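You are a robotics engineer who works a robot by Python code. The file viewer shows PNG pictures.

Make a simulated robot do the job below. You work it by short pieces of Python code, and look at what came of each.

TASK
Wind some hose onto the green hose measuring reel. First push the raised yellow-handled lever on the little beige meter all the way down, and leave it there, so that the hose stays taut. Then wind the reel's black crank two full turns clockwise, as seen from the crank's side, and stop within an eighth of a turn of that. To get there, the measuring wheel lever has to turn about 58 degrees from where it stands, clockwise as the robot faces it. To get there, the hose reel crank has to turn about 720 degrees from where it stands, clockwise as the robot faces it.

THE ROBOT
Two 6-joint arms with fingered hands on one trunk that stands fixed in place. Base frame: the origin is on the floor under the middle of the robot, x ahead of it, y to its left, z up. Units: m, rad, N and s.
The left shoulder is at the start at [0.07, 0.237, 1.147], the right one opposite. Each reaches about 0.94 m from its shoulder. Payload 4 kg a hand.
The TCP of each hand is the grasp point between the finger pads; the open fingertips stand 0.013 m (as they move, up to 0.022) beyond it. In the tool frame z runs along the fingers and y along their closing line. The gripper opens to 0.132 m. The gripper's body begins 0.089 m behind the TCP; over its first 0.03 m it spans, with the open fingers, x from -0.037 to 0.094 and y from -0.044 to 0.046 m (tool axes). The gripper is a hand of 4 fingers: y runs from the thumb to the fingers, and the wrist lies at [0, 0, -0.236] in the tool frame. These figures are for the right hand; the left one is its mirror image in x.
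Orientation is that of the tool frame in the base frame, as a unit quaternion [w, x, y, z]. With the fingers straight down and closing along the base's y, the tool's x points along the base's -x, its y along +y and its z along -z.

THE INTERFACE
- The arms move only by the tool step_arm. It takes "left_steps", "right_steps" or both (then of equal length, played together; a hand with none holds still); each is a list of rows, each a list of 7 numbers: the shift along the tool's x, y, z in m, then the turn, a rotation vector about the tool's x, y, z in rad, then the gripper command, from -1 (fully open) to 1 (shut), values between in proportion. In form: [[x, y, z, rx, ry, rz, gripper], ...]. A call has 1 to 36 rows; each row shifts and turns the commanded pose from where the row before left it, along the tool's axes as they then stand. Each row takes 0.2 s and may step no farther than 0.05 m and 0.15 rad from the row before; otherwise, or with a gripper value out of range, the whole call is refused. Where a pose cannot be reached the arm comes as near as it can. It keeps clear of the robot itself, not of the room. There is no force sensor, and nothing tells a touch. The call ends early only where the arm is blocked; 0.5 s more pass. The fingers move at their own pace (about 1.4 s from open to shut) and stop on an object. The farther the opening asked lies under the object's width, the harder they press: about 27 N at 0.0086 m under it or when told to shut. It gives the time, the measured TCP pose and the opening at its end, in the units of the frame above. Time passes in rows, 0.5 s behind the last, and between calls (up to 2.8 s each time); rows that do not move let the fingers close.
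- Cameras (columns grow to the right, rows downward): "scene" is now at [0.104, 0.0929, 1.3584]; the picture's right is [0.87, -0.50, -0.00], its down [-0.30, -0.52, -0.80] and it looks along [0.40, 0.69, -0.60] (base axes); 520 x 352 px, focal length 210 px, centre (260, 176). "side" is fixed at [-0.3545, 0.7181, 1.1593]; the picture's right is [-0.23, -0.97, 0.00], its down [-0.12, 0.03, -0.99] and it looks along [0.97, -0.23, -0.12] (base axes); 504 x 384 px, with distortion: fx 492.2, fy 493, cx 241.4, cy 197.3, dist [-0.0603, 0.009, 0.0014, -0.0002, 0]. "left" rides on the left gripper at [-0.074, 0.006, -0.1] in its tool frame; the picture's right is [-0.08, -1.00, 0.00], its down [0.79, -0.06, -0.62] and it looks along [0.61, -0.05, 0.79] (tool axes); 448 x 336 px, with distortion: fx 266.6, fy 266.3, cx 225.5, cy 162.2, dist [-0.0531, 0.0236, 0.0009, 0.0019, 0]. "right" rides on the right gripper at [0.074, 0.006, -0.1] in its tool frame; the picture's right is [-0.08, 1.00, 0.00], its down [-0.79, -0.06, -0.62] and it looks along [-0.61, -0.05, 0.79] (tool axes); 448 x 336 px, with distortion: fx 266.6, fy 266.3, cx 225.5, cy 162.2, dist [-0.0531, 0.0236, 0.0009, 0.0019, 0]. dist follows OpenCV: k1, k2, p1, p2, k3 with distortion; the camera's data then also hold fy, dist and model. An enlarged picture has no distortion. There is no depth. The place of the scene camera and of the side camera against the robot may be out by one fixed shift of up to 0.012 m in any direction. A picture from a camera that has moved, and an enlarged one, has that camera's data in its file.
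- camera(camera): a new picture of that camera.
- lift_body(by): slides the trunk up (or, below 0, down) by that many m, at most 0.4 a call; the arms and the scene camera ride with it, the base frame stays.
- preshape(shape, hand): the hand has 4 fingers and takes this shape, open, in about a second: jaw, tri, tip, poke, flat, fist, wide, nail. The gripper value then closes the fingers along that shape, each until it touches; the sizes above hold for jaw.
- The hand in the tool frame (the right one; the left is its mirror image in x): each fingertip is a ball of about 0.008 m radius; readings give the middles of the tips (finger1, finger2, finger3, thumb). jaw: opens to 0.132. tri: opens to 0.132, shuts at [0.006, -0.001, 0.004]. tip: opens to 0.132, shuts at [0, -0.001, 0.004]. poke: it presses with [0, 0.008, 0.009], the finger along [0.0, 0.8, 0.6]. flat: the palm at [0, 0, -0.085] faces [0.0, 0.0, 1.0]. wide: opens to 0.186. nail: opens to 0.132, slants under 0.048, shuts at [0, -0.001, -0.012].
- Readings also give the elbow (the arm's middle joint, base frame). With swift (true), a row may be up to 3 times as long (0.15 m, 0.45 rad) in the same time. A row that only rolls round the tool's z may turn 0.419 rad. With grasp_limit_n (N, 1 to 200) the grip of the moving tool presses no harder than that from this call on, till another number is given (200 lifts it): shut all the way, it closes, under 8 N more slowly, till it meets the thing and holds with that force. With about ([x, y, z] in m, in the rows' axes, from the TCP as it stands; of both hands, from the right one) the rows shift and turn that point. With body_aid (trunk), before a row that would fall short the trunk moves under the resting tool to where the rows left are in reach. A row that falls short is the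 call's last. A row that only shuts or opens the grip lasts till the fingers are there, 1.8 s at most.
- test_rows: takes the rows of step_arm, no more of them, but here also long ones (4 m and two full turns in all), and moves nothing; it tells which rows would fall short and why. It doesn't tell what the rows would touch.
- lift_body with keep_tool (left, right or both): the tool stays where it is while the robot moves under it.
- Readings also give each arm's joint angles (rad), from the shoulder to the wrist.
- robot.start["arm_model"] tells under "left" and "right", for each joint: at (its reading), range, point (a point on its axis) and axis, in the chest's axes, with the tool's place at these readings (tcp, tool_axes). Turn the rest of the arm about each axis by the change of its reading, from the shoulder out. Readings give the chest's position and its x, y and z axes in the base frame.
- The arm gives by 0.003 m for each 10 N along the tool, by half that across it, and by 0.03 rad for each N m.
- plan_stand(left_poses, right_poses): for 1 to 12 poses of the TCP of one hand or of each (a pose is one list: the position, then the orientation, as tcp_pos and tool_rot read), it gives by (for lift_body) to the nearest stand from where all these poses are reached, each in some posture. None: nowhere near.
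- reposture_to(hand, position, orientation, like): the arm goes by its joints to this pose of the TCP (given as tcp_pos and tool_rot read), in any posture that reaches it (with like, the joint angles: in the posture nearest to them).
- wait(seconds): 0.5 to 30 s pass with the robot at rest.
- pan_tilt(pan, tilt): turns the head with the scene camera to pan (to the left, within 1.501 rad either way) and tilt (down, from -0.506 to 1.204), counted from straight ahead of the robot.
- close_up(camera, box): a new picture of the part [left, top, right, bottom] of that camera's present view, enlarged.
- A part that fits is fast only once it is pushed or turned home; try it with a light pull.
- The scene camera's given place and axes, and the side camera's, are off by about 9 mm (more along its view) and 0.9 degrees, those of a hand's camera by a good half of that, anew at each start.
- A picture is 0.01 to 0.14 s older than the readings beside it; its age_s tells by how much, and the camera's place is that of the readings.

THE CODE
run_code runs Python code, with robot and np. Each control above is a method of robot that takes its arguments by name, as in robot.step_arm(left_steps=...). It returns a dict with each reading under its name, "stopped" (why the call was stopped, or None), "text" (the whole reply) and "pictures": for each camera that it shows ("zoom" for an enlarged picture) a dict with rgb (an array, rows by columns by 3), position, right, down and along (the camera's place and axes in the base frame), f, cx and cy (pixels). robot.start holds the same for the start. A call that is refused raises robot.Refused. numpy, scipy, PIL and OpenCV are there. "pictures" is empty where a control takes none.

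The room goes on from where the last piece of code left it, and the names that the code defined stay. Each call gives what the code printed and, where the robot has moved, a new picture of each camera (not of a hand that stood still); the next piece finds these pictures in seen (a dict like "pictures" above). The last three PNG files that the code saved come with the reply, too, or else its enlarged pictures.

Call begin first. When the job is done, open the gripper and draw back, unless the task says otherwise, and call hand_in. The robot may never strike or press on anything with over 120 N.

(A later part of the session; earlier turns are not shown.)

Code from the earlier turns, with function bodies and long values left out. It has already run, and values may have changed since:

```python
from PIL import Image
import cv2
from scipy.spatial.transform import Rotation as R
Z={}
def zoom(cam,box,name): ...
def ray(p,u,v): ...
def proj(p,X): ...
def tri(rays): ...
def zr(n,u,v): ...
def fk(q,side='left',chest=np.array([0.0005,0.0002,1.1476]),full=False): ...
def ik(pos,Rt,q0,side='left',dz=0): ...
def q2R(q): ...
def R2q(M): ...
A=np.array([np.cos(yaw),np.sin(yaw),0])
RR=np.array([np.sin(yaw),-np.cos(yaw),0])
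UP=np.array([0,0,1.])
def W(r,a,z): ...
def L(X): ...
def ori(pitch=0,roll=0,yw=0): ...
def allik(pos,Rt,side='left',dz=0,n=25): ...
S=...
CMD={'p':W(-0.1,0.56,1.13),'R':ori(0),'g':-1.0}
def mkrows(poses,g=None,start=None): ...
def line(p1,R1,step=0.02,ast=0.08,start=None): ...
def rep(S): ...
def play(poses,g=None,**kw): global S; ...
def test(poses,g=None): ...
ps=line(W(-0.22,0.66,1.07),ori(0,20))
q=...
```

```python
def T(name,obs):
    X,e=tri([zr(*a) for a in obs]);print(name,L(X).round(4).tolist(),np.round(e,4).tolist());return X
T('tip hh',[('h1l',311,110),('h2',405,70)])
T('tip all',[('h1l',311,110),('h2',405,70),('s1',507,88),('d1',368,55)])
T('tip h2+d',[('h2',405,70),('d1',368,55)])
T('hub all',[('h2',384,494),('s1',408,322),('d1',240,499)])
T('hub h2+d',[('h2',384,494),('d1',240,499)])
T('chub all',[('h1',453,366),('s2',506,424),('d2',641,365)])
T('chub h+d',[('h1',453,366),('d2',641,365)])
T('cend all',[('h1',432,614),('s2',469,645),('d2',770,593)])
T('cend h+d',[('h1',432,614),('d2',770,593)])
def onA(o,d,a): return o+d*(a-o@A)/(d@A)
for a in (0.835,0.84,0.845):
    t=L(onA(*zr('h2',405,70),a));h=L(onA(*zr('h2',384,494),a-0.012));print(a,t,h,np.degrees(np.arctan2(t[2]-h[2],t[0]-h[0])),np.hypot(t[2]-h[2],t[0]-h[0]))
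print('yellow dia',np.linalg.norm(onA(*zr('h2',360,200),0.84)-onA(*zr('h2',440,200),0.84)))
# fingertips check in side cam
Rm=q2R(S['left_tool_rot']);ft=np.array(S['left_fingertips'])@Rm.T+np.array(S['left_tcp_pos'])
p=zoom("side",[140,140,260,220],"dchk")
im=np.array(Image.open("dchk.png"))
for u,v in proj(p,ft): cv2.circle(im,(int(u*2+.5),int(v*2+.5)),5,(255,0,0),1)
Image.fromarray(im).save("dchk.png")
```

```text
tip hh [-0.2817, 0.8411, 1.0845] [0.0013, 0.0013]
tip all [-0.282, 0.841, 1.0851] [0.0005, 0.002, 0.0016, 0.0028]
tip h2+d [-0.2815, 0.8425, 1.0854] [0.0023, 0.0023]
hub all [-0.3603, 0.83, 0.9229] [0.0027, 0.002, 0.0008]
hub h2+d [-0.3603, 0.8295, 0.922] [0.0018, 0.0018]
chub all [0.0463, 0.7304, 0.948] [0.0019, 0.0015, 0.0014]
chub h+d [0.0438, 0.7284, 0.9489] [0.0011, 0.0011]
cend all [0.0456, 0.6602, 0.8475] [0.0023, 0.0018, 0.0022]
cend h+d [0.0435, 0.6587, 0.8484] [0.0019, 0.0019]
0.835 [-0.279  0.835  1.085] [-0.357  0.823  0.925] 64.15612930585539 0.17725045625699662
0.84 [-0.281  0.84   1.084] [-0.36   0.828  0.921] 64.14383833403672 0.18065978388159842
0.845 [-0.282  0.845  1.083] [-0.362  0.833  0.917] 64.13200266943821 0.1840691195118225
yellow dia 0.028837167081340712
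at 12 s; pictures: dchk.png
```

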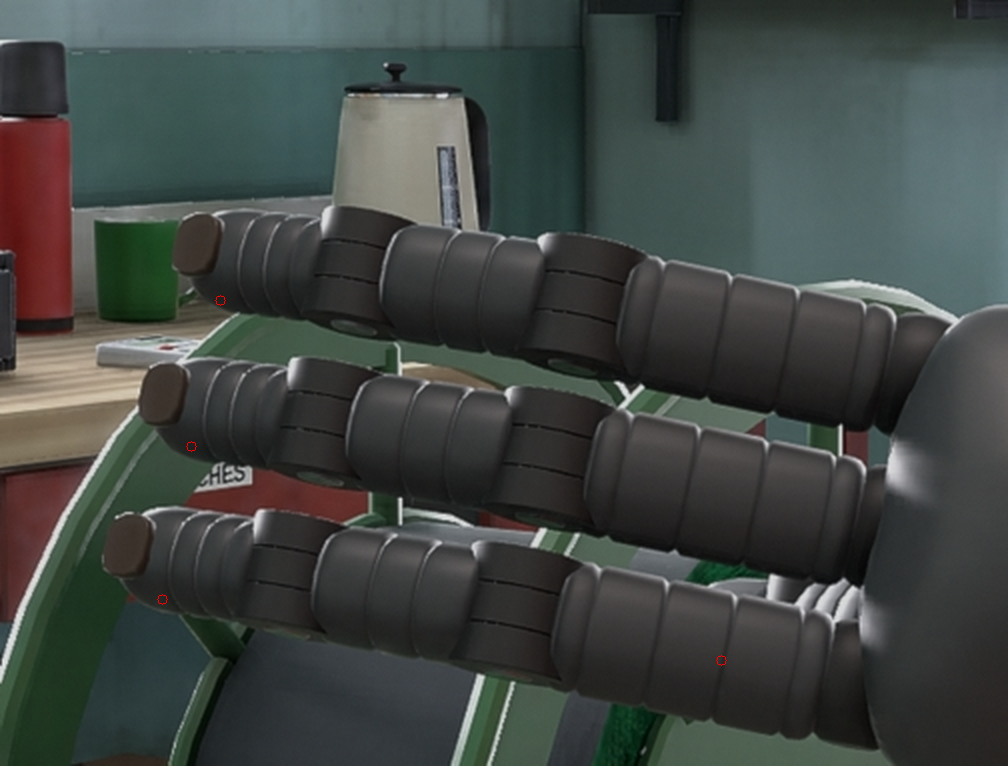

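```python
PIV=np.array([-0.360,0.841,0.920])
def gw(w): return 1-2*w/0.132
def lev(ph,da=0.008,rho=0.122,off=0.0,pitch=None):
    t=np.radians(ph)
    if pitch is None: pitch=20*np.clip((50-ph)/40,0,1)
    u=np.cos(t)*RR+np.sin(t)*UP          # along the lever
    n=np.sin(t)*RR-np.cos(t)*UP          # push direction
    o=R.from_rotvec(-u*np.radians(pitch)).as_matrix()@ori(0,90-ph)
    return W(*PIV)+rho*u+off*n+da*o[:,2],o
print(lev(5)[1])
pre=lev(64,-0.06)
ps=line(*pre)
allp=ps+line(*lev(64),start=pre)+[lev(ph) for ph in np.arange(61,-3,-3.)]
q=np.array(S['left_joint angles'])
for p,o in allp:
    q,e=ik(p,o,q,dz=0.299);print(L(p),q,round(e,4))
test(allp)
```

```text
[[-0.704  0.184  0.686]
 [ 0.704  0.3    0.643]
 [-0.087  0.936 -0.341]]
[-0.231  0.675  1.065] [-1.006  1.039  0.     1.909  2.014  1.312  0.458] 0.0
[-0.242  0.69   1.06 ] [-0.994  1.056  0.     1.854  2.022  1.287  0.488] 0.0
[-0.252  0.705  1.055] [-0.975  1.066  0.     1.796  2.024  1.254  0.515] 0.0
[-0.263  0.721  1.05 ] [-0.951  1.068  0.     1.736  2.018  1.215  0.539] 0.0
[-0.274  0.736  1.045] [-0.922  1.064  0.     1.673  2.004  1.17   0.561] 0.0
[-0.285  0.751  1.04 ] [-0.886  1.055  0.     1.606  1.983  1.121  0.583] 0.0
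[-0.296  0.766  1.035] [-0.845  1.042  0.     1.536  1.954  1.069  0.606] 0.0
[-0.307  0.781  1.03 ] [-0.798  1.027  0.     1.461  1.915  1.014  0.632] 0.0
[-0.307  0.798  1.03 ] [-0.743  1.018  0.     1.413  1.898  0.965  0.637] 0.0
[-0.307  0.815  1.03 ] [-0.685  1.008  0.     1.361  1.874  0.914  0.644] 0.0
[-0.307  0.832  1.03 ] [-0.623  0.995  0.     1.305  1.843  0.862  0.654] 0.0
[-0.307  0.849  1.03 ] [-0.557  0.981  0.     1.245  1.804  0.809  0.668] 0.0
[-0.301  0.849  1.027] [-0.539  0.965  0.     1.243  1.794  0.802  0.601] 0.0
[-0.295  0.849  1.023] [-0.519  0.948  0.     1.24   1.782  0.794  0.536] 0.0
[-0.29   0.849  1.02 ] [-0.5    0.931  0.     1.234  1.769  0.787  0.472] 0.0
[-0.285  0.849  1.016] [-0.48   0.913  0.     1.227  1.753  0.779  0.411] 0.0
[-0.28   0.849  1.012] [-0.466  0.901  0.     1.221  1.737  0.765  0.356] 0.0
[-0.275  0.849  1.008] [-0.465  0.9    0.     1.221  1.726  0.739  0.311] 0.0
[-0.27   0.849  1.003] [-0.463  0.899  0.     1.222  1.719  0.713  0.262] 0.0
[-0.266  0.849  0.998] [-0.461  0.899  0.     1.223  1.718  0.686  0.209] 0.0
[-0.262  0.849  0.993] [-0.459  0.898  0.     1.224  1.721  0.658  0.151] 0.0
[-0.258  0.849  0.987] [-0.456  0.898  0.     1.225  1.73   0.629  0.088] 0.0
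[-0.255  0.849  0.982] [-0.452  0.897  0.     1.227  1.746  0.601  0.02 ] 0.0
[-0.252  0.849  0.976] [-0.447  0.896  0.     1.228  1.769  0.572 -0.056] 0.0
[-0.249  0.849  0.97 ] [-0.441  0.894  0.     1.23   1.8    0.545 -0.139] 0.0
[-0.246  0.849  0.964] [-0.434  0.892  0.     1.231  1.84   0.518 -0.231] 0.0
[-0.244  0.849  0.958] [-0.425  0.889  0.     1.231  1.889  0.494 -0.332] 0.0
[-0.242  0.849  0.951] [-0.416  0.885  0.     1.231  1.948  0.471 -0.444] 0.0
[-0.241  0.849  0.945] [-0.404  0.88   0.     1.23   2.017  0.453 -0.566] 0.0
[-0.239  0.849  0.938] [-0.391  0.874  0.     1.228  2.095  0.438 -0.698] 0.0
[-0.239  0.849  0.932] [-0.367  0.851  0.     1.211  2.105  0.441 -0.783] 0.0
[-0.238  0.849  0.926] [-0.343  0.828  0.     1.192  2.11   0.446 -0.861] 0.0
[-0.238  0.849  0.919] [-0.32   0.806  0.     1.171  2.107  0.451 -0.932] 0.0
[-0.238  0.849  0.913] [-0.297  0.785  0.     1.147  2.098  0.456 -0.996] 0.0
every row is in reach
left fingertips at the last pose, as now bent (base frame): [[0.471, 0.771, 0.979], [0.454, 0.788, 0.98], [0.438, 0.804, 0.981], [0.414, 0.754, 0.84]]
at 12 s; pictures: scene, side
```

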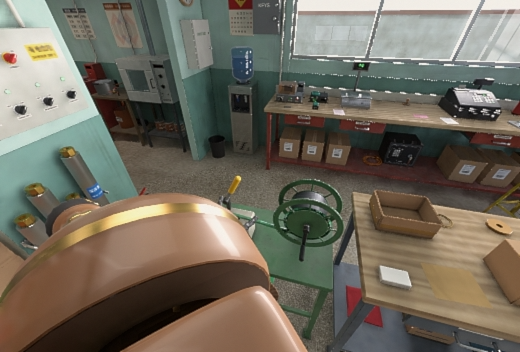

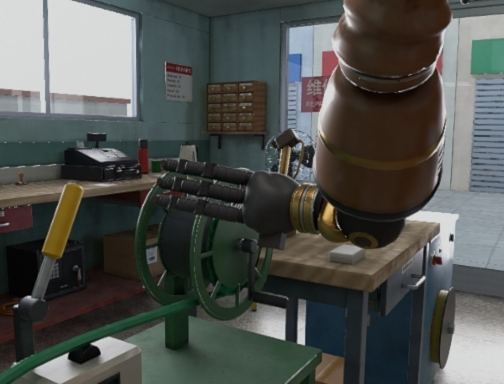

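```python
play(ps+[ps[-1]],g=gw(0.06))
print(S['left_fingertips'])
zoom("side",[0,150,260,384],"d3")
```

```text
t 14.0 stop None tcp(r,a,z) [-0.3053, 0.7809, 1.0294] err mm [ 1.3 -0.1 -0.3] rot err deg [-0.27  0.2   0.14] w 0.06 q [-0.798, 1.025, 0.0, 1.464, 1.92, 1.018, 0.623] chest z 1.4467
[[-0.0231, 0.0379, 0.0063], [-0.0002, 0.0375, 0.0064], [0.0223, 0.0384, 0.0062], [-0.0001, -0.0397, 0.0044]]
at 14 s; pictures: scene, left, side, d3.png
```

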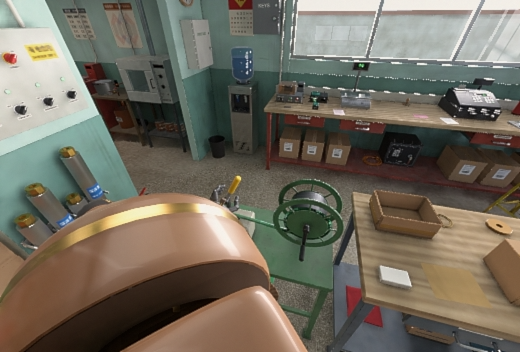

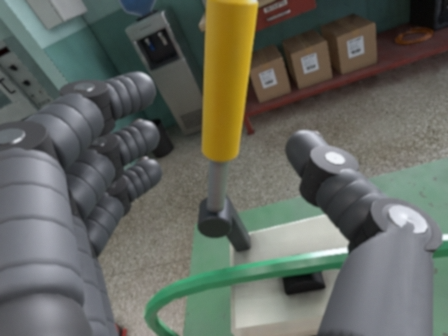

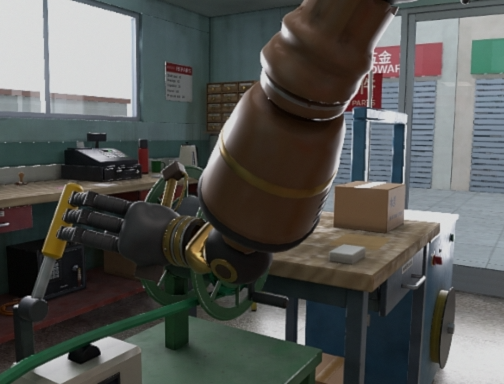

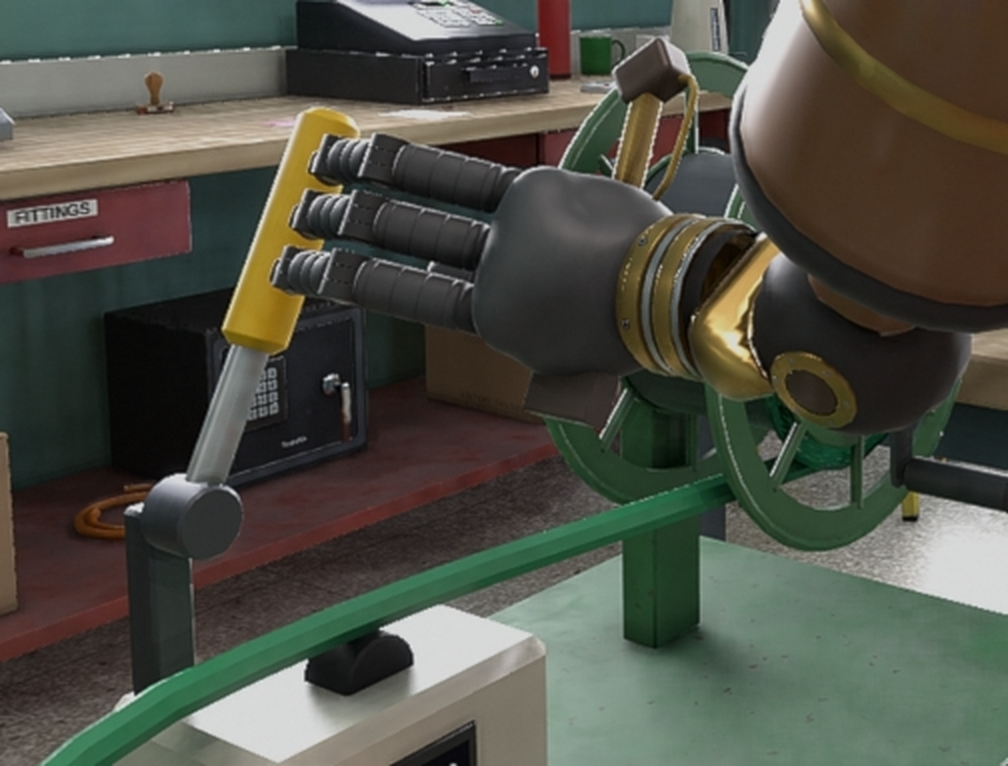

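```python
ps=line(*lev(64),step=0.012)
play(ps)
play([ps[-1]]*2,g=gw(0.036))
print(S['left_fingertips'])
zoom("side",[0,150,260,384],"d3")
```

```text
t 16.1 stop None tcp(r,a,z) [-0.3083, 0.8495, 1.028] err mm [-1.8  0.5 -1.7] rot err deg [-0.19  0.21  0.07] w 0.06 q [-0.553, 0.979, 0.0, 1.243, 1.806, 0.808, 0.663] chest z 1.4467
t 17.6 stop None tcp(r,a,z) [-0.3067, 0.849, 1.0283] err mm [-0.2  0.  -1.4] rot err deg [-0.19  0.21  0.07] w 0.0358 q [-0.553, 0.979, 0.0, 1.243, 1.806, 0.808, 0.663] chest z 1.4467
[[-0.0229, 0.0252, 0.0059], [0.0001, 0.0261, 0.0042], [0.0231, 0.0262, 0.0056], [0.0001, -0.0278, 0.0042]]
at 18 s; pictures: scene, left, side, d3.png
```

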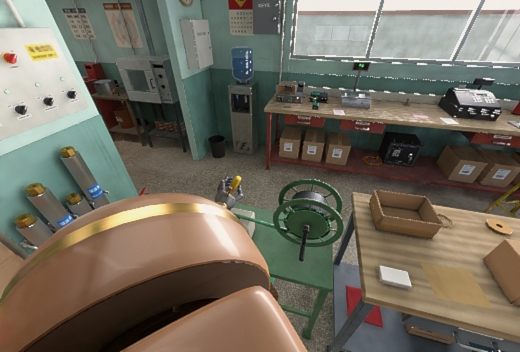

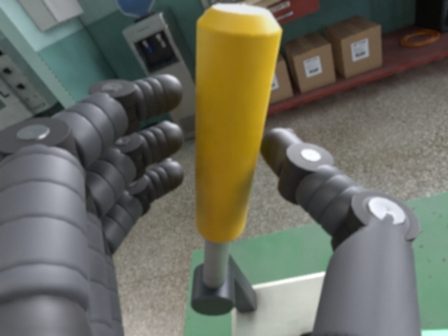

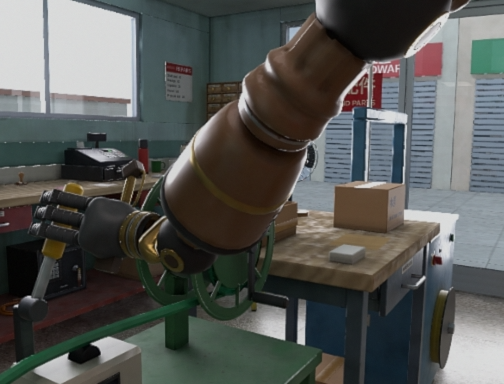

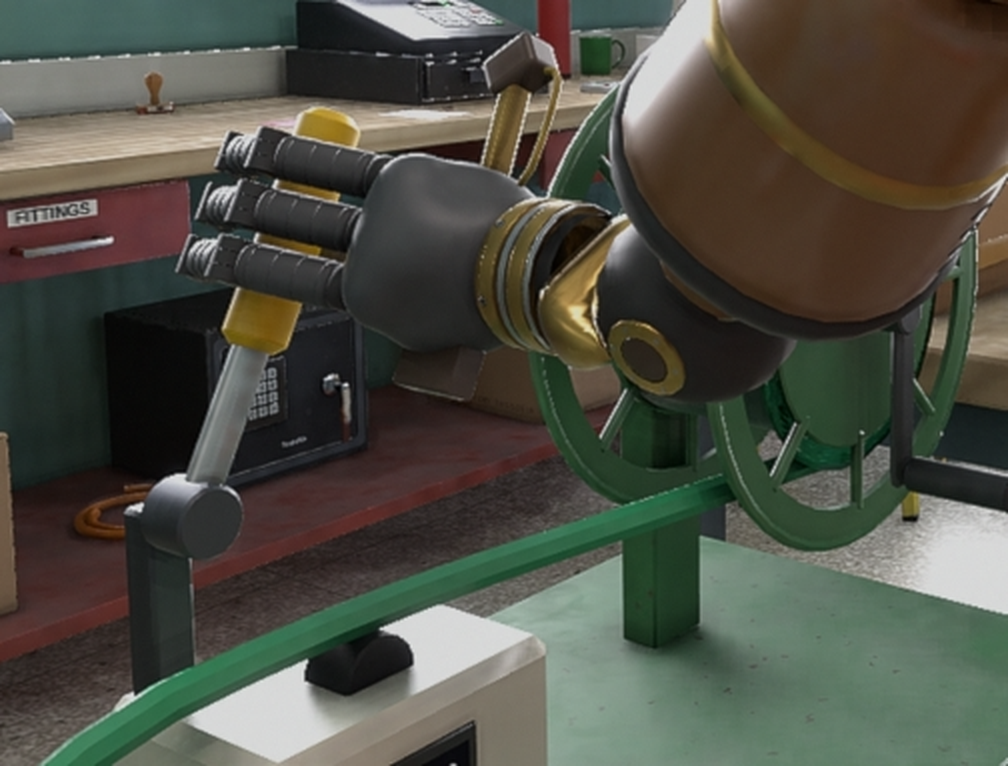

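```python
pl=seen['left'];Rm=q2R(S['left_tool_rot']);tp=np.array(S['left_tcp_pos'])
for nm,(u,v),xt in (('knuckle',(385,212),-0.01),('kn_outer',(419,232),0),('dip',(310,155),-0.009),('prox',(418,330),0)):
    o,d=ray(pl,u,v);o=Rm.T@(o-tp);d=Rm.T@d;print(nm,o+d*(xt-o[0])/d[0])
# hose: rays from h2 against the side view
for u,v in ((700,560),(850,553),(560,583)):
    o,d=zr('h2',u,v)
    for a in (0.80,0.81,0.82):
        X=onA(o,d,a);print((u,v),L(X),(proj(Z['d1'],X)*2).round(0))
play([lev(ph) for ph in np.arange(62,33,-2.)])
print(S['left_fingertips'])
zoom("side",[0,150,260,384],"d3")
```

```text
knuckle [-0.01  -0.052 -0.043]
kn_outer [ 0.    -0.07  -0.042]
dip [-0.009 -0.035 -0.011]
prox [ 0.    -0.05  -0.075]
(700, 560) [-0.228  0.8    0.872] [[551. 533.]]
(700, 560) [-0.229  0.81   0.861] [[534. 553.]]
(700, 560) [-0.23  0.82  0.85] [[517. 573.]]
(850, 553) [-0.165  0.8    0.859] [[648. 517.]]
(850, 553) [-0.164  0.81   0.848] [[635. 535.]]
(850, 553) [-0.163  0.82   0.836] [[622. 553.]]
(560, 583) [-0.29   0.8    0.874] [[442. 577.]]
(560, 583) [-0.294  0.81   0.863] [[419. 601.]]
(560, 583) [-0.298  0.82   0.852] [[396. 623.]]
t 21.1 stop None tcp(r,a,z) [-0.2588, 0.849, 0.9866] err mm [-0.6  0.  -0.7] rot err deg [-0.12 -0.18 -0.2 ] w 0.0367 q [-0.456, 0.897, 0.0, 1.223, 1.723, 0.63, 0.099] chest z 1.4467
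[[-0.0229, 0.0252, 0.0059], [0.0001, 0.0261, 0.0042], [0.0231, 0.0262, 0.0056], [0.0001, -0.0278, 0.0042]]
at 21 s; pictures: scene, left, side, d3.png
```

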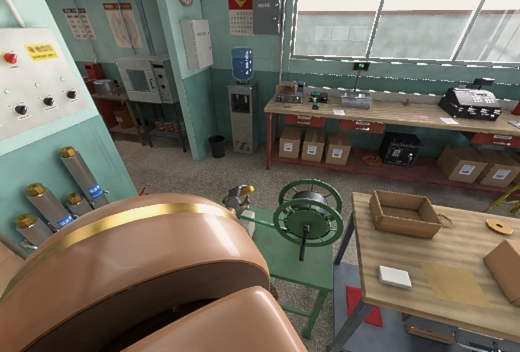

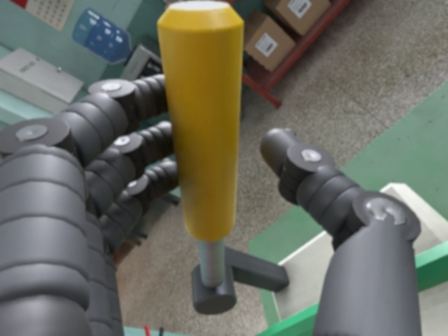

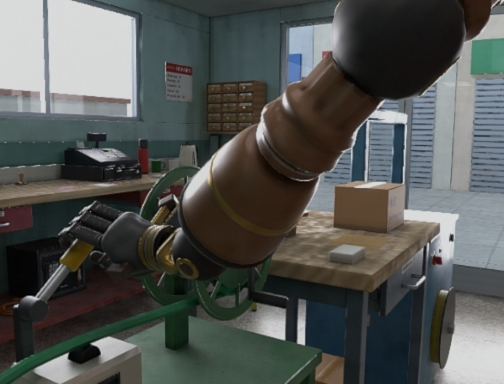

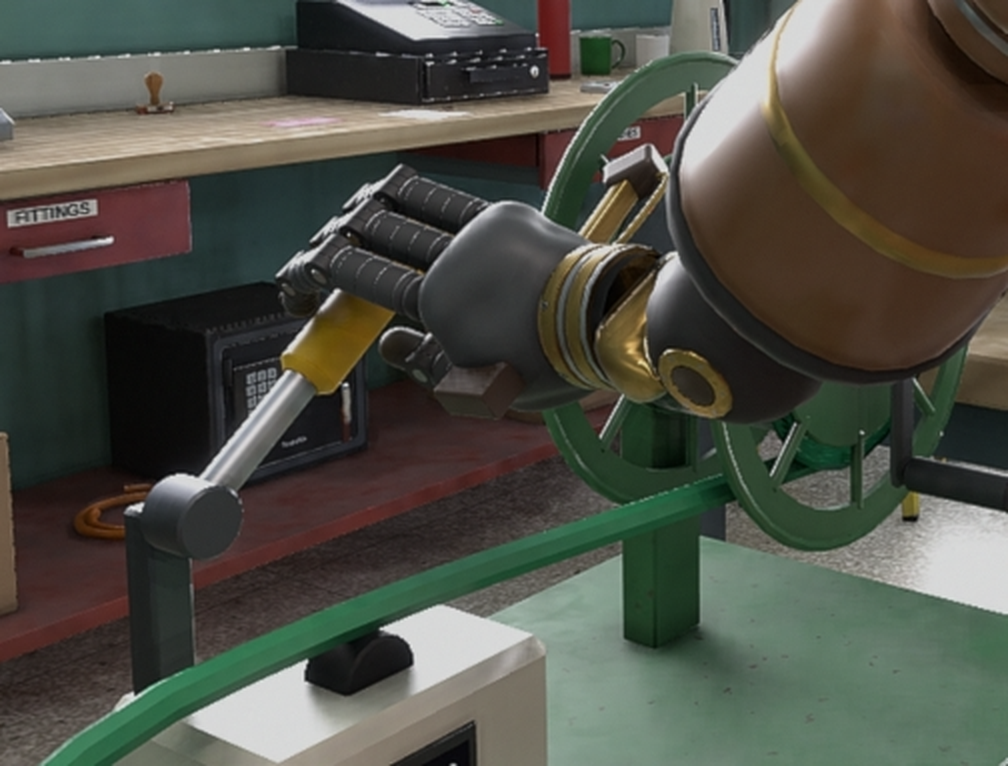

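```python
def lev2(ph,off=0.0):
    s=np.clip((34-ph)/22,0,1)
    return lev(ph,da=0.008-0.015*s,pitch=8+19*s,off=off)
ps=[lev2(ph) for ph in np.arange(32,9,-2.)]
test(ps+[lev2(ph) for ph in (7,4,1,-2)])
play(ps)
print(S['left_fingertips'])
zoom("side",[0,220,200,384],"d3")
```

```text
every row is in reach
left fingertips at the last pose, as now bent (base frame): [[0.45, 0.753, 0.938], [0.434, 0.769, 0.939], [0.417, 0.785, 0.94], [0.415, 0.752, 0.892]]
t 23.8 stop None tcp(r,a,z) [-0.2401, 0.8342, 0.9429] err mm [ 0.3 -0.5 -1.4] rot err deg [ 0.08 -0.   -0.05] w 0.0369 q [-0.511, 0.99, 0.0, 1.354, 2.449, 0.433, -0.892] chest z 1.4467
[[-0.0236, 0.0253, 0.0042], [0.0001, 0.0261, 0.0042], [0.0231, 0.0262, 0.0056], [0.0001, -0.0278, 0.0042]]
at 24 s; pictures: scene, left, side, d3.png
```

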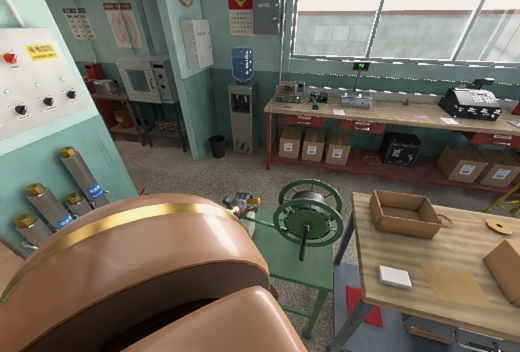

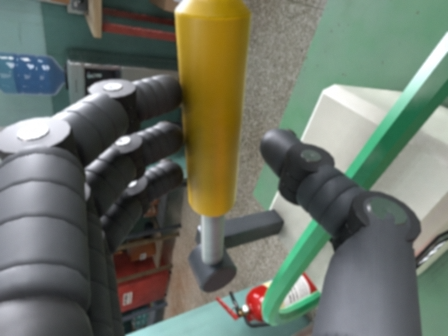

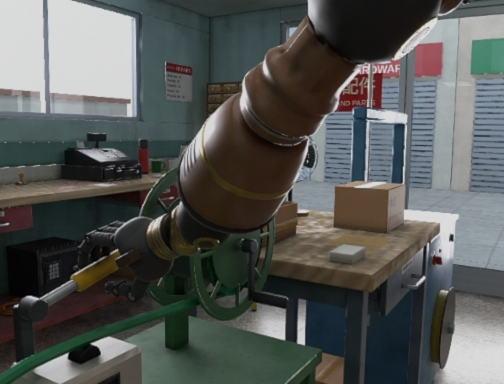

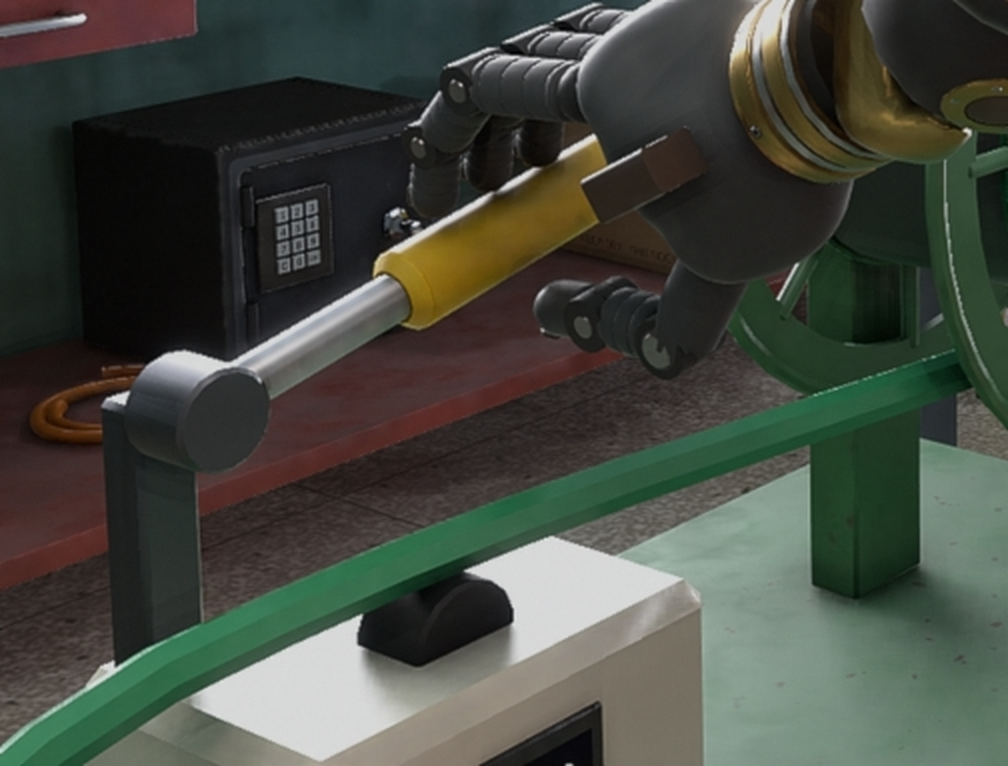

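```python
def lever_angle(box=[0,220,200,384],rmax=0.115):
    p=robot.close_up(camera="side",box=box)["pictures"]["zoom"]
    hsv=cv2.cvtColor(p['rgb'],cv2.COLOR_RGB2HSV)
    m=(hsv[...,0]>15)&(hsv[...,0]<35)&(hsv[...,1]>170)&(hsv[...,2]>50)
    m=cv2.morphologyEx(m.astype(np.uint8),cv2.MORPH_OPEN,np.ones((3,3)))
    v,u=np.nonzero(m)
    d=np.array(p['along'])+np.outer((u-p['cx'])/p['f'],p['right'])+np.outer((v-p['cy'])/p['f'],p['down'])
    o=np.array(p['position']);X=o+d*((0.8415-o@A)/(d@A))[:,None]
    rr=X@RR+0.3605;zz=X[:,2]-0.9238;rho=np.hypot(rr,zz)
    k=(rho>0.092)&(rho<rmax)
    an=np.degrees(np.arctan2(zz[k],rr[k]))
    return round(float((np.percentile(an,3)+np.percentile(an,97))/2),2),int(k.sum())
print(lever_angle())
for ph in (8,6,4,2):
    play([lev2(ph+1),lev2(ph)]);print(ph,lever_angle(),S['left_fingertips'])
zoom("side",[0,220,200,384],"d3")
```

```text
(11.85, 1019)
t 24.4 stop None tcp(r,a,z) [-0.2389, 0.8335, 0.9393] err mm [ 0.8 -1.2 -0.8] rot err deg [ 0.12 -0.07 -0.34] w 0.0367 q [-0.492, 0.974, 0.0, 1.346, 2.475, 0.438, -0.965] chest z 1.4467
8 (9.97, 1009) [[-0.0236, 0.0253, 0.0042], [0.0001, 0.0261, 0.0042], [0.0231, 0.0262, 0.0056], [0.0001, -0.0278, 0.0042]]
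t 25.3 stop None tcp(r,a,z) [-0.2402, 0.8332, 0.9362] err mm [-1.2 -1.6  0.3] rot err deg [-0.18  0.02 -0.17] w 0.0361 q [-0.471, 0.949, 0.0, 1.333, 2.48, 0.447, -1.033] chest z 1.4467
6 (8.19, 1010) [[-0.0234, 0.0261, 0.0044], [0.0001, 0.0261, 0.0042], [0.0231, 0.0262, 0.0056], [0.0001, -0.0278, 0.0042]]
t 26.2 stop None tcp(r,a,z) [-0.2384, 0.834, 0.9332] err mm [ 0.1 -0.8  1.5] rot err deg [0.09 0.15 0.02] w 0.0368 q [-0.452, 0.934, 0.0, 1.33, 2.51, 0.461, -1.117] chest z 1.4467
4 (6.7, 1016) [[-0.0234, 0.0261, 0.0044], [0.0001, 0.0261, 0.0042], [0.0231, 0.0262, 0.0056], [0.0001, -0.0278, 0.0042]]
t 26.9 stop None tcp(r,a,z) [-0.2371, 0.8347, 0.9274] err mm [ 1.1 -0.  -0. ] rot err deg [ 0.25 -0.01 -0.21] w 0.0366 q [-0.435, 0.916, 0.0, 1.319, 2.524, 0.468, -1.178] chest z 1.4467
2 (5.05, 1018) [[-0.0234, 0.0261, 0.0044], [0.0001, 0.0261, 0.0042], [0.0231, 0.0262, 0.0056], [0.0001, -0.0278, 0.0042]]
at 27 s; pictures: scene, left, side, d3.png
```

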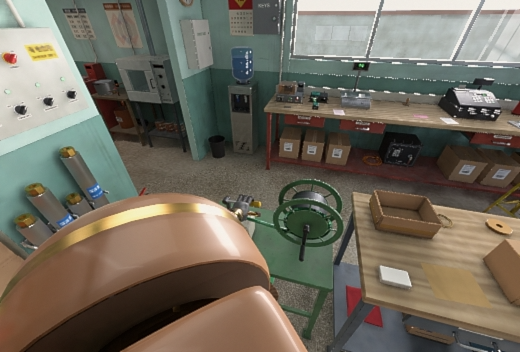

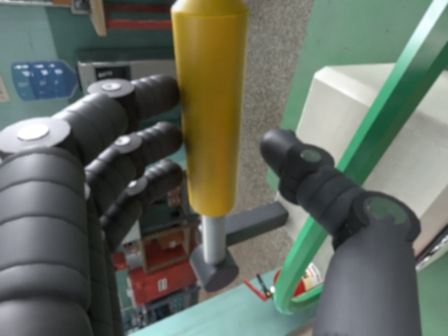

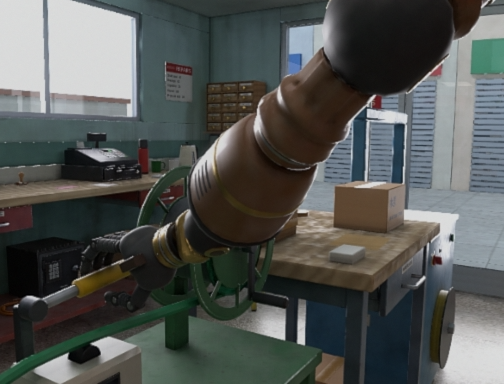

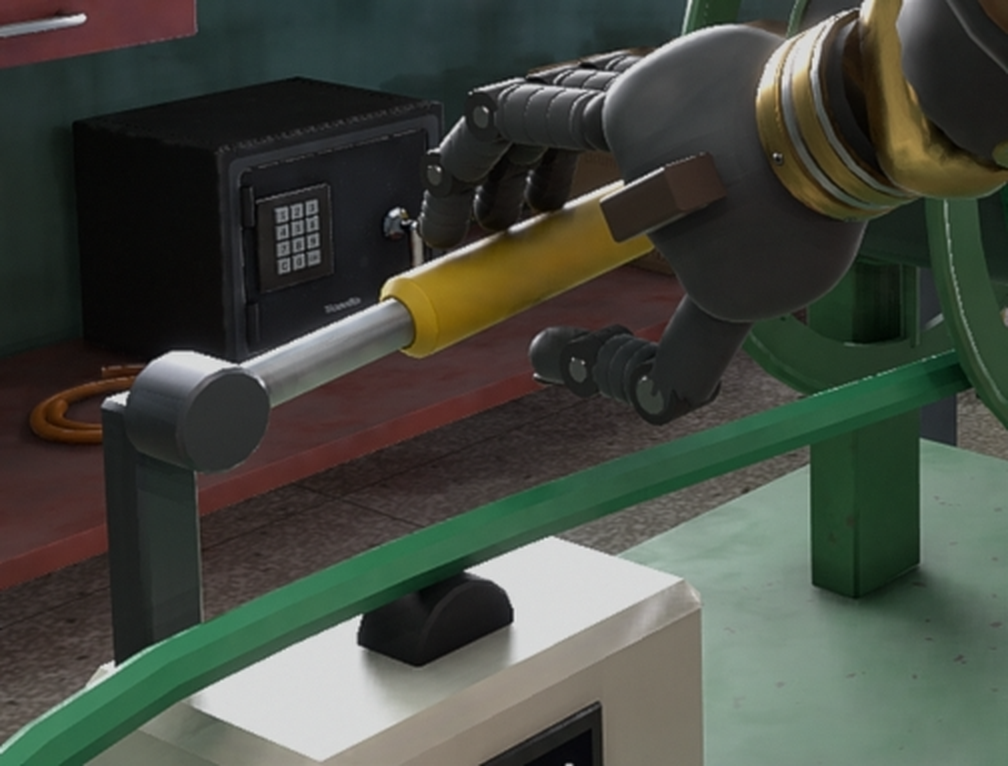

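```python
last=5.05
for ph in (0.5,-1,-2.5):
    play([lev2(ph),lev2(ph)]);an=lever_angle();print(ph,an,S['left_fingertips'])
    if last-an[0]<0.4: break
    last=an[0]
zoom("side",[0,220,200,384],"d3")
```

```text
t 27.5 stop None tcp(r,a,z) [-0.2367, 0.8343, 0.9239] err mm [ 1.4 -0.4 -0.3] rot err deg [ 0.04  0.1  -0.11] w 0.0364 q [-0.415, 0.897, 0.0, 1.307, 2.522, 0.473, -1.223] chest z 1.4467
0.5 (3.03, 1015) [[-0.0234, 0.0261, 0.0044], [0.0001, 0.0261, 0.0042], [0.0231, 0.0262, 0.0056], [0.0001, -0.0278, 0.0042]]
t 28.2 stop None tcp(r,a,z) [-0.2373, 0.8342, 0.9199] err mm [ 0.7 -0.5 -1.1] rot err deg [-0.05  0.05 -0.03] w 0.0364 q [-0.401, 0.881, 0.0, 1.299, 2.519, 0.483, -1.264] chest z 1.4467
-1 (1.78, 1003) [[-0.0234, 0.0261, 0.0044], [0.0001, 0.0261, 0.0042], [0.0231, 0.0262, 0.0056], [0.0001, -0.0278, 0.0042]]
t 29.0 stop None tcp(r,a,z) [-0.2371, 0.8347, 0.9183] err mm [ 0.9 -0.   0.4] rot err deg [-0.17  0.12 -0.14] w 0.0368 q [-0.387, 0.867, 0.0, 1.288, 2.513, 0.492, -1.299] chest z 1.4468
-2.5 (1.48, 1030) [[-0.0235, 0.0263, 0.0065], [0.0002, 0.028, 0.0044], [0.0231, 0.0262, 0.0056], [0.0001, -0.0278, 0.0042]]
at 29 s; pictures: scene, left, side, d3.png
```

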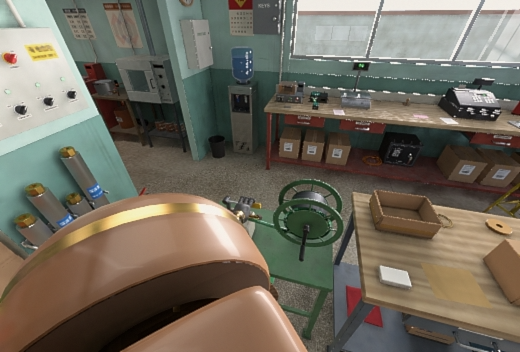

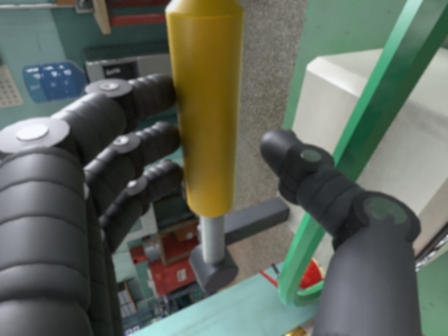

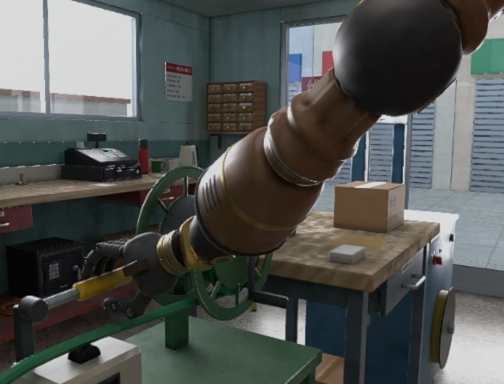

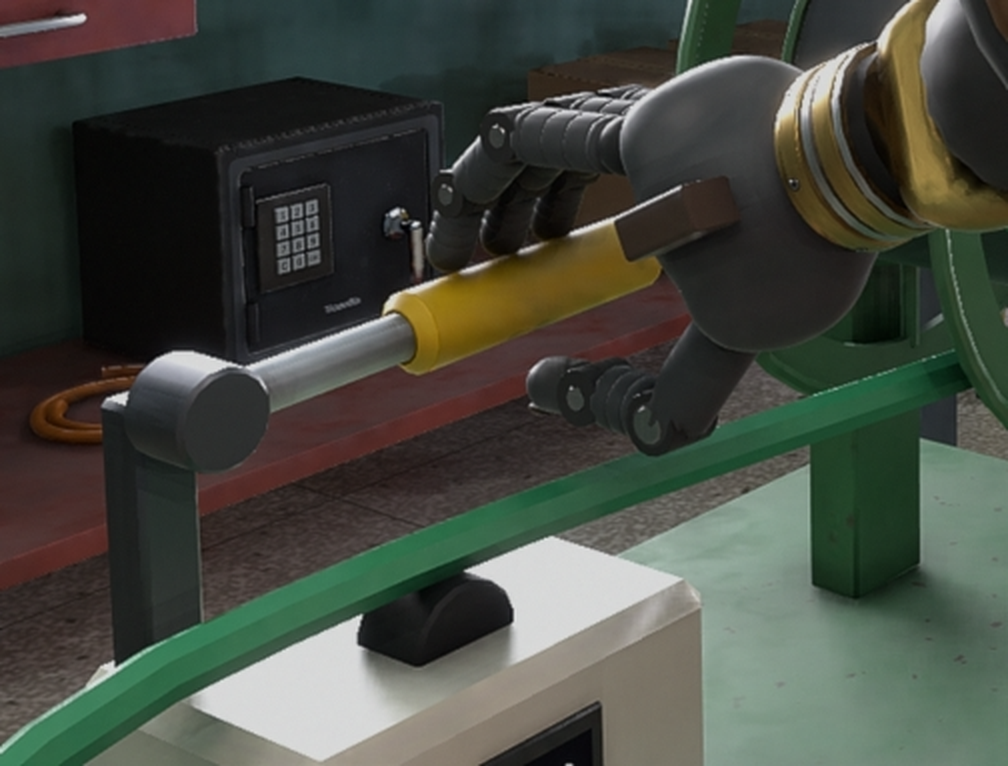

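```python
play([lev2(-4),lev2(-4)]);print(lever_angle(),S['left_fingertips'])
play([lev2(-2),lev2(0),lev2(1)]);print(lever_angle(),S['left_fingertips'])
zoom("side",[0,220,200,384],"d3")
```

```text
t 29.9 stop None tcp(r,a,z) [-0.2374, 0.835, 0.9169] err mm [0.6 0.2 2.2] rot err deg [-0.06  0.12 -0.51] w 0.0373 q [-0.374, 0.857, 0.0, 1.281, 2.525, 0.497, -1.34] chest z 1.4465
(1.57, 1038) [[-0.0227, 0.0289, 0.0053], [0.0001, 0.027, 0.0061], [0.0231, 0.0262, 0.0056], [0.0001, -0.0278, 0.0042]]
t 31.0 stop None tcp(r,a,z) [-0.2376, 0.8347, 0.9241] err mm [ 0.5 -0.1 -1.2] rot err deg [ 0.32  0.14 -0.01] w 0.035 q [-0.424, 0.904, 0.0, 1.314, 2.532, 0.475, -1.218] chest z 1.4471
(0.95, 968) [[-0.0234, 0.0194, 0.0036], [0.0004, 0.0249, 0.0046], [0.0231, 0.0262, 0.0056], [0.0001, -0.0278, 0.0042]]
at 31 s; pictures: scene, left, side, d3.png
```

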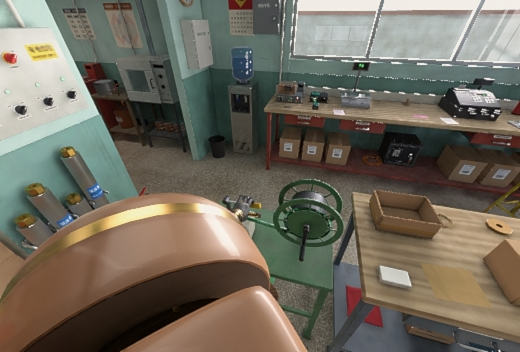

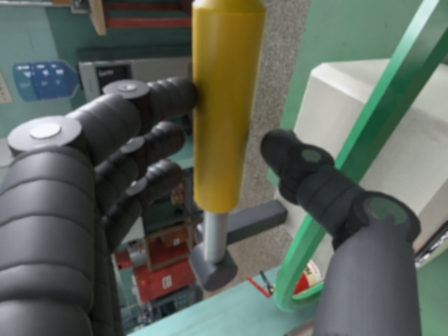

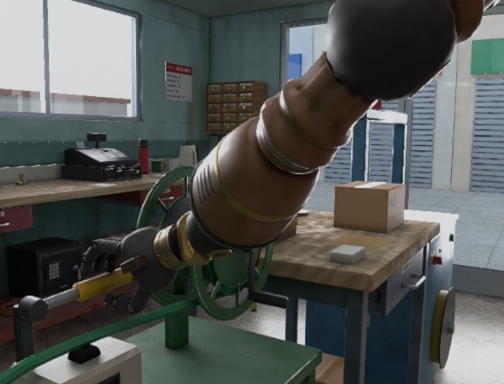

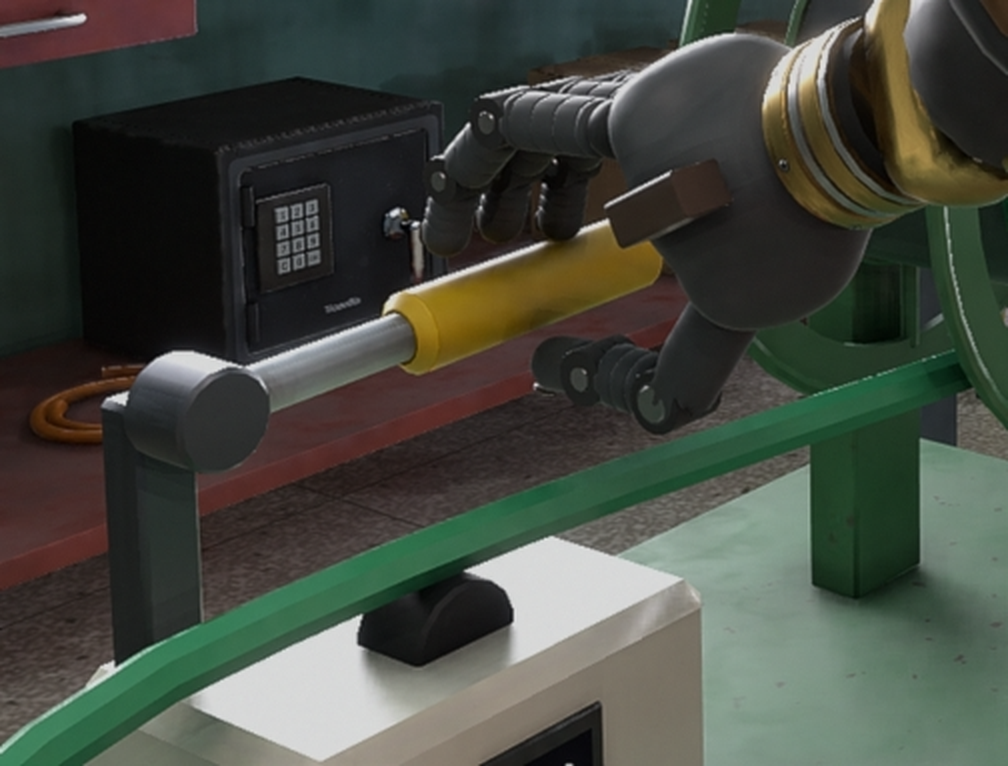

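```python
p0,R0=CMD['p'],CMD['R']
play([(p0,R0)]*2,g=gw(0.052))
ps=line(p0-0.09*R0[:,2],R0,step=0.012)
test(ps)
play(ps);print(lever_angle(),S['left_fingertips'])
zoom("side",[0,220,200,384],"d3")
```

```text
t 31.9 stop None tcp(r,a,z) [-0.2377, 0.8349, 0.924] err mm [ 0.4  0.1 -1.3] rot err deg [0.23 0.17 0.02] w 0.0518 q [-0.422, 0.904, 0.0, 1.314, 2.532, 0.475, -1.222] chest z 1.4471
every row is in reach
left fingertips at the last pose, as now bent (base frame): [[0.394, 0.701, 0.994], [0.379, 0.718, 0.993], [0.362, 0.733, 0.993], [0.356, 0.694, 0.933]]
t 34.1 stop None tcp(r,a,z) [-0.2382, 0.7553, 0.9653] err mm [ 0.6  0.8 -0.9] rot err deg [0.23 0.17 0.02] w 0.0518 q [-0.841, 1.154, 0.0, 1.693, 2.543, 0.801, -0.899] chest z 1.4471
(0.82, 961) [[-0.0233, 0.0341, 0.0059], [-0.0005, 0.0339, 0.0051], [0.0236, 0.0336, 0.0047], [0.0005, -0.0349, 0.0044]]
at 34 s; pictures: scene, left, side, d3.png
```

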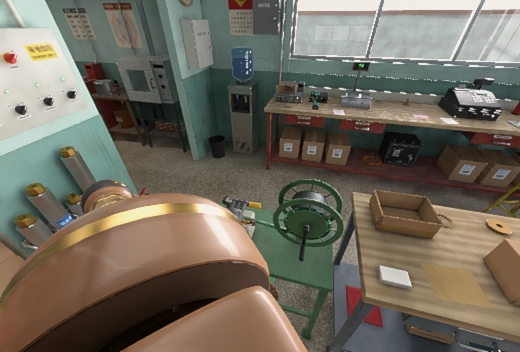

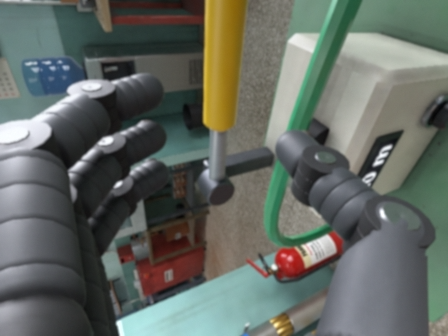

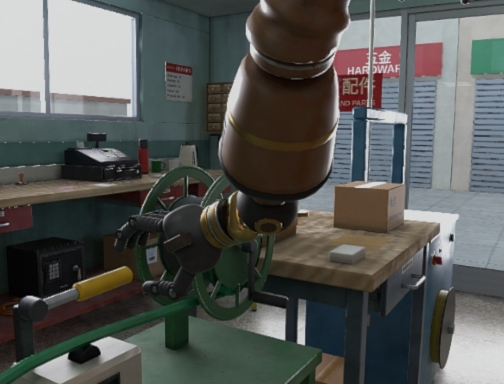

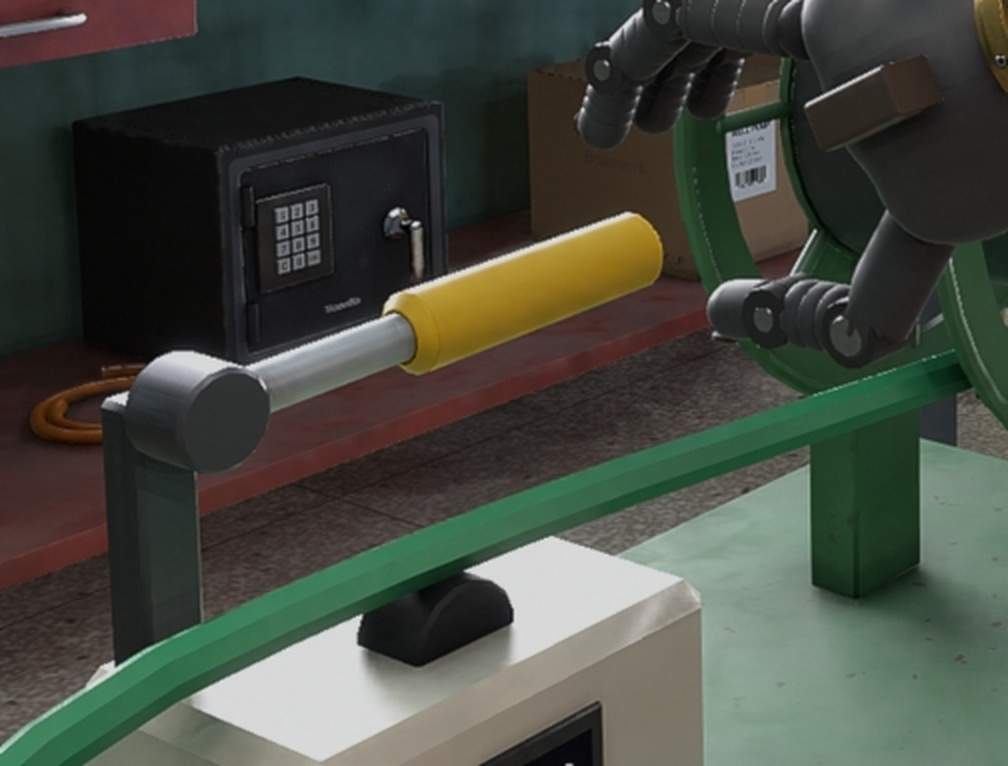

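```python
s0=robot.start['pictures']['scene'];s1=seen['scene']
for nm,a,b in (('bench far corner',(368,148),(355,193)),('bench near corner',(392,250),(353,279)),('table near right',(348,252),(332,289))):
    X,e=tri([ray(s0,*a),ray(s1,*b)]);print(nm,L(X),np.round(e,4))
for dz in (0.3,0.2,0.15):
  print('dz',dz)
  q=np.array([-0.2,0.2,0,1.5,1.5,0.8,0])
  for th in range(0,360,45):
    t=np.radians(th)
    pos=W(0.046-0.1*np.sin(t),0.70,0.945-0.1*np.cos(t))
    q,e=ik(pos,ori(0),q,dz=dz)
    print(th,q,round(e,4),fk(q,chest=np.array([0,0,1.1476+dz]),full=True)[2][3])
w1=(W(-0.17,0.64,0.99),ori(0,0));w2=(W(-0.03,0.59,0.97),ori(0,0))
ps=line(*w1)+line(*w2,start=w1)
print(len(ps));test(ps)
```

```text
bench far corner [0.304 1.194 0.834] [0.007 0.007]
bench near corner [0.294 0.658 0.77 ] [0.032 0.032]
table near right [0.214 0.689 0.635] [0.001 0.001]
dz 0.3
0 [0.069 0.094 0.    0.775 1.026 0.957 0.942] 0.0 [0.126 0.27  1.094]
45 [-0.143  0.201  0.     1.088  1.188  0.877  0.847] 0.0 [0.051 0.308 1.096]
90 [-0.322  0.307  0.     1.458  1.471  0.841  0.591] 0.0 [-0.009  0.345  1.114]
135 [-0.35   0.324  0.     1.712  1.689  0.852  0.289] 0.0 [-0.017  0.351  1.118]
180 [-0.227  0.177  0.     1.737  1.685  0.817  0.086] 0.0 [0.021 0.3   1.097]
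225 [-0.073  0.021  0.     1.522  1.471  0.792  0.172] 0.0 [0.075 0.244 1.088]
270 [ 0.055 -0.023  0.     1.164  1.221  0.853  0.474] 0.0 [0.121 0.228 1.092]
315 [0.136 0.014 0.    0.819 1.054 0.947 0.792] 0.0 [0.149 0.242 1.097]
dz 0.2
0 [-0.143  0.128  0.     1.36   1.356  0.82   0.49 ] 0.0 [0.05  0.282 0.992]
45 [-0.308  0.279  0.     1.559  1.545  0.832  0.439] 0.0 [-0.005  0.335  1.01 ]
90 [-0.437  0.444  0.     1.83   1.821  0.914  0.255] 0.0 [-0.039  0.39   1.041]
135 [-0.406  0.477  0.     2.025  2.008  0.988 -0.004] 0.0 [-0.027  0.401  1.043]
180 [-0.23   0.251  0.     2.027  1.987  0.915 -0.269] 0.0 [0.021 0.326 1.003]
225 [-0.092  0.029  0.     1.834  1.766  0.808 -0.238] 0.0 [0.068 0.247 0.988]
270 [-0.029 -0.031  0.     1.563  1.503  0.786  0.052] 0.0 [0.09  0.226 0.989]
315 [-0.04   0.019  0.     1.362  1.347  0.812  0.346] 0.0 [0.087 0.243 0.989]
dz 0.15
0 [-0.195  0.15   0.     1.563  1.522  0.805  0.284] 0.0 [0.032 0.29  0.944]
45 [-0.357  0.334  0.     1.741  1.718  0.859  0.259] 0.0 [-0.019  0.354  0.97 ]
90 [-0.475  0.545  0.     1.985  1.98   1.001  0.134] 0.0 [-0.043  0.422  1.011]
135 [-0.412  0.59   0.     2.157  2.153  1.101 -0.099] 0.0 [-0.021  0.436  1.012]
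180 [-0.201  0.3    0.     2.146  2.12   0.999 -0.419] 0.0 [0.032 0.342 0.956]
225 [-0.07   0.034  0.     1.96   1.902  0.847 -0.431] 0.0 [0.076 0.249 0.938]
270 [-0.037 -0.035  0.     1.717  1.645  0.786 -0.155] 0.0 [0.088 0.224 0.939]
315 [-0.078  0.022  0.     1.552  1.497  0.79   0.136] 0.0 [0.073 0.244 0.938]
29
every row is in reach
left fingertips at the last pose, as now bent (base frame): [[0.375, 0.466, 0.993], [0.375, 0.467, 0.97], [0.375, 0.466, 0.947], [0.423, 0.417, 0.969]]
at 34 s; pictures: scene, side
```

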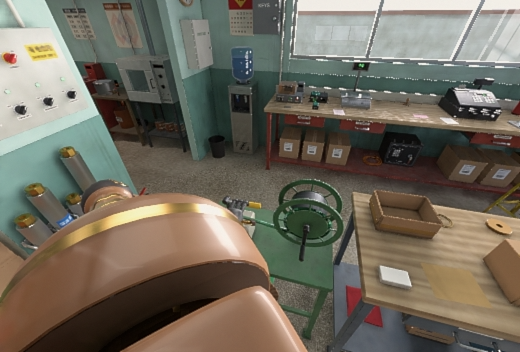

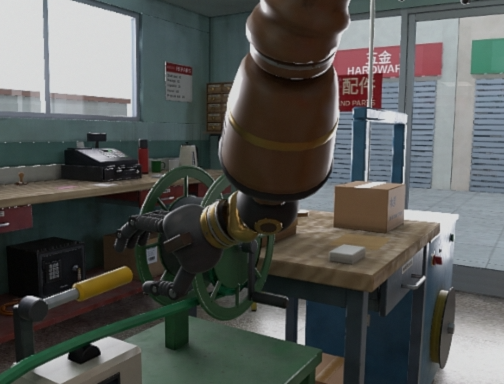

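```python
n1=len(line(*w1))
play(ps,g=[gw(0.052)]*n1+[-1.0]*(len(ps)-n1))
S=robot.lift_body(by=-0.12,keep_tool="left");rep(S)
zoom("left",[130,40,400,300],"h3")
```

```text
t 40.8 stop None tcp(r,a,z) [-0.0309, 0.5892, 0.9711] err mm [-0.9 -0.8  1.1] rot err deg [-0.   -0.03  0.07] w 0.1314 q [-0.52, 0.103, 0.0, 1.723, 1.33, 0.866, 0.494] chest z 1.4471
t 43.3 stop None tcp(r,a,z) [-0.0314, 0.5893, 0.9712] err mm [-1.4 -0.7  1.2] rot err deg [0.1  0.07 0.03] w 0.1314 q [-0.625, 0.176, 0.0, 2.142, 1.665, 0.881, 0.077] chest z 1.325
at 43 s; pictures: scene, right, left, side, h3.png
```

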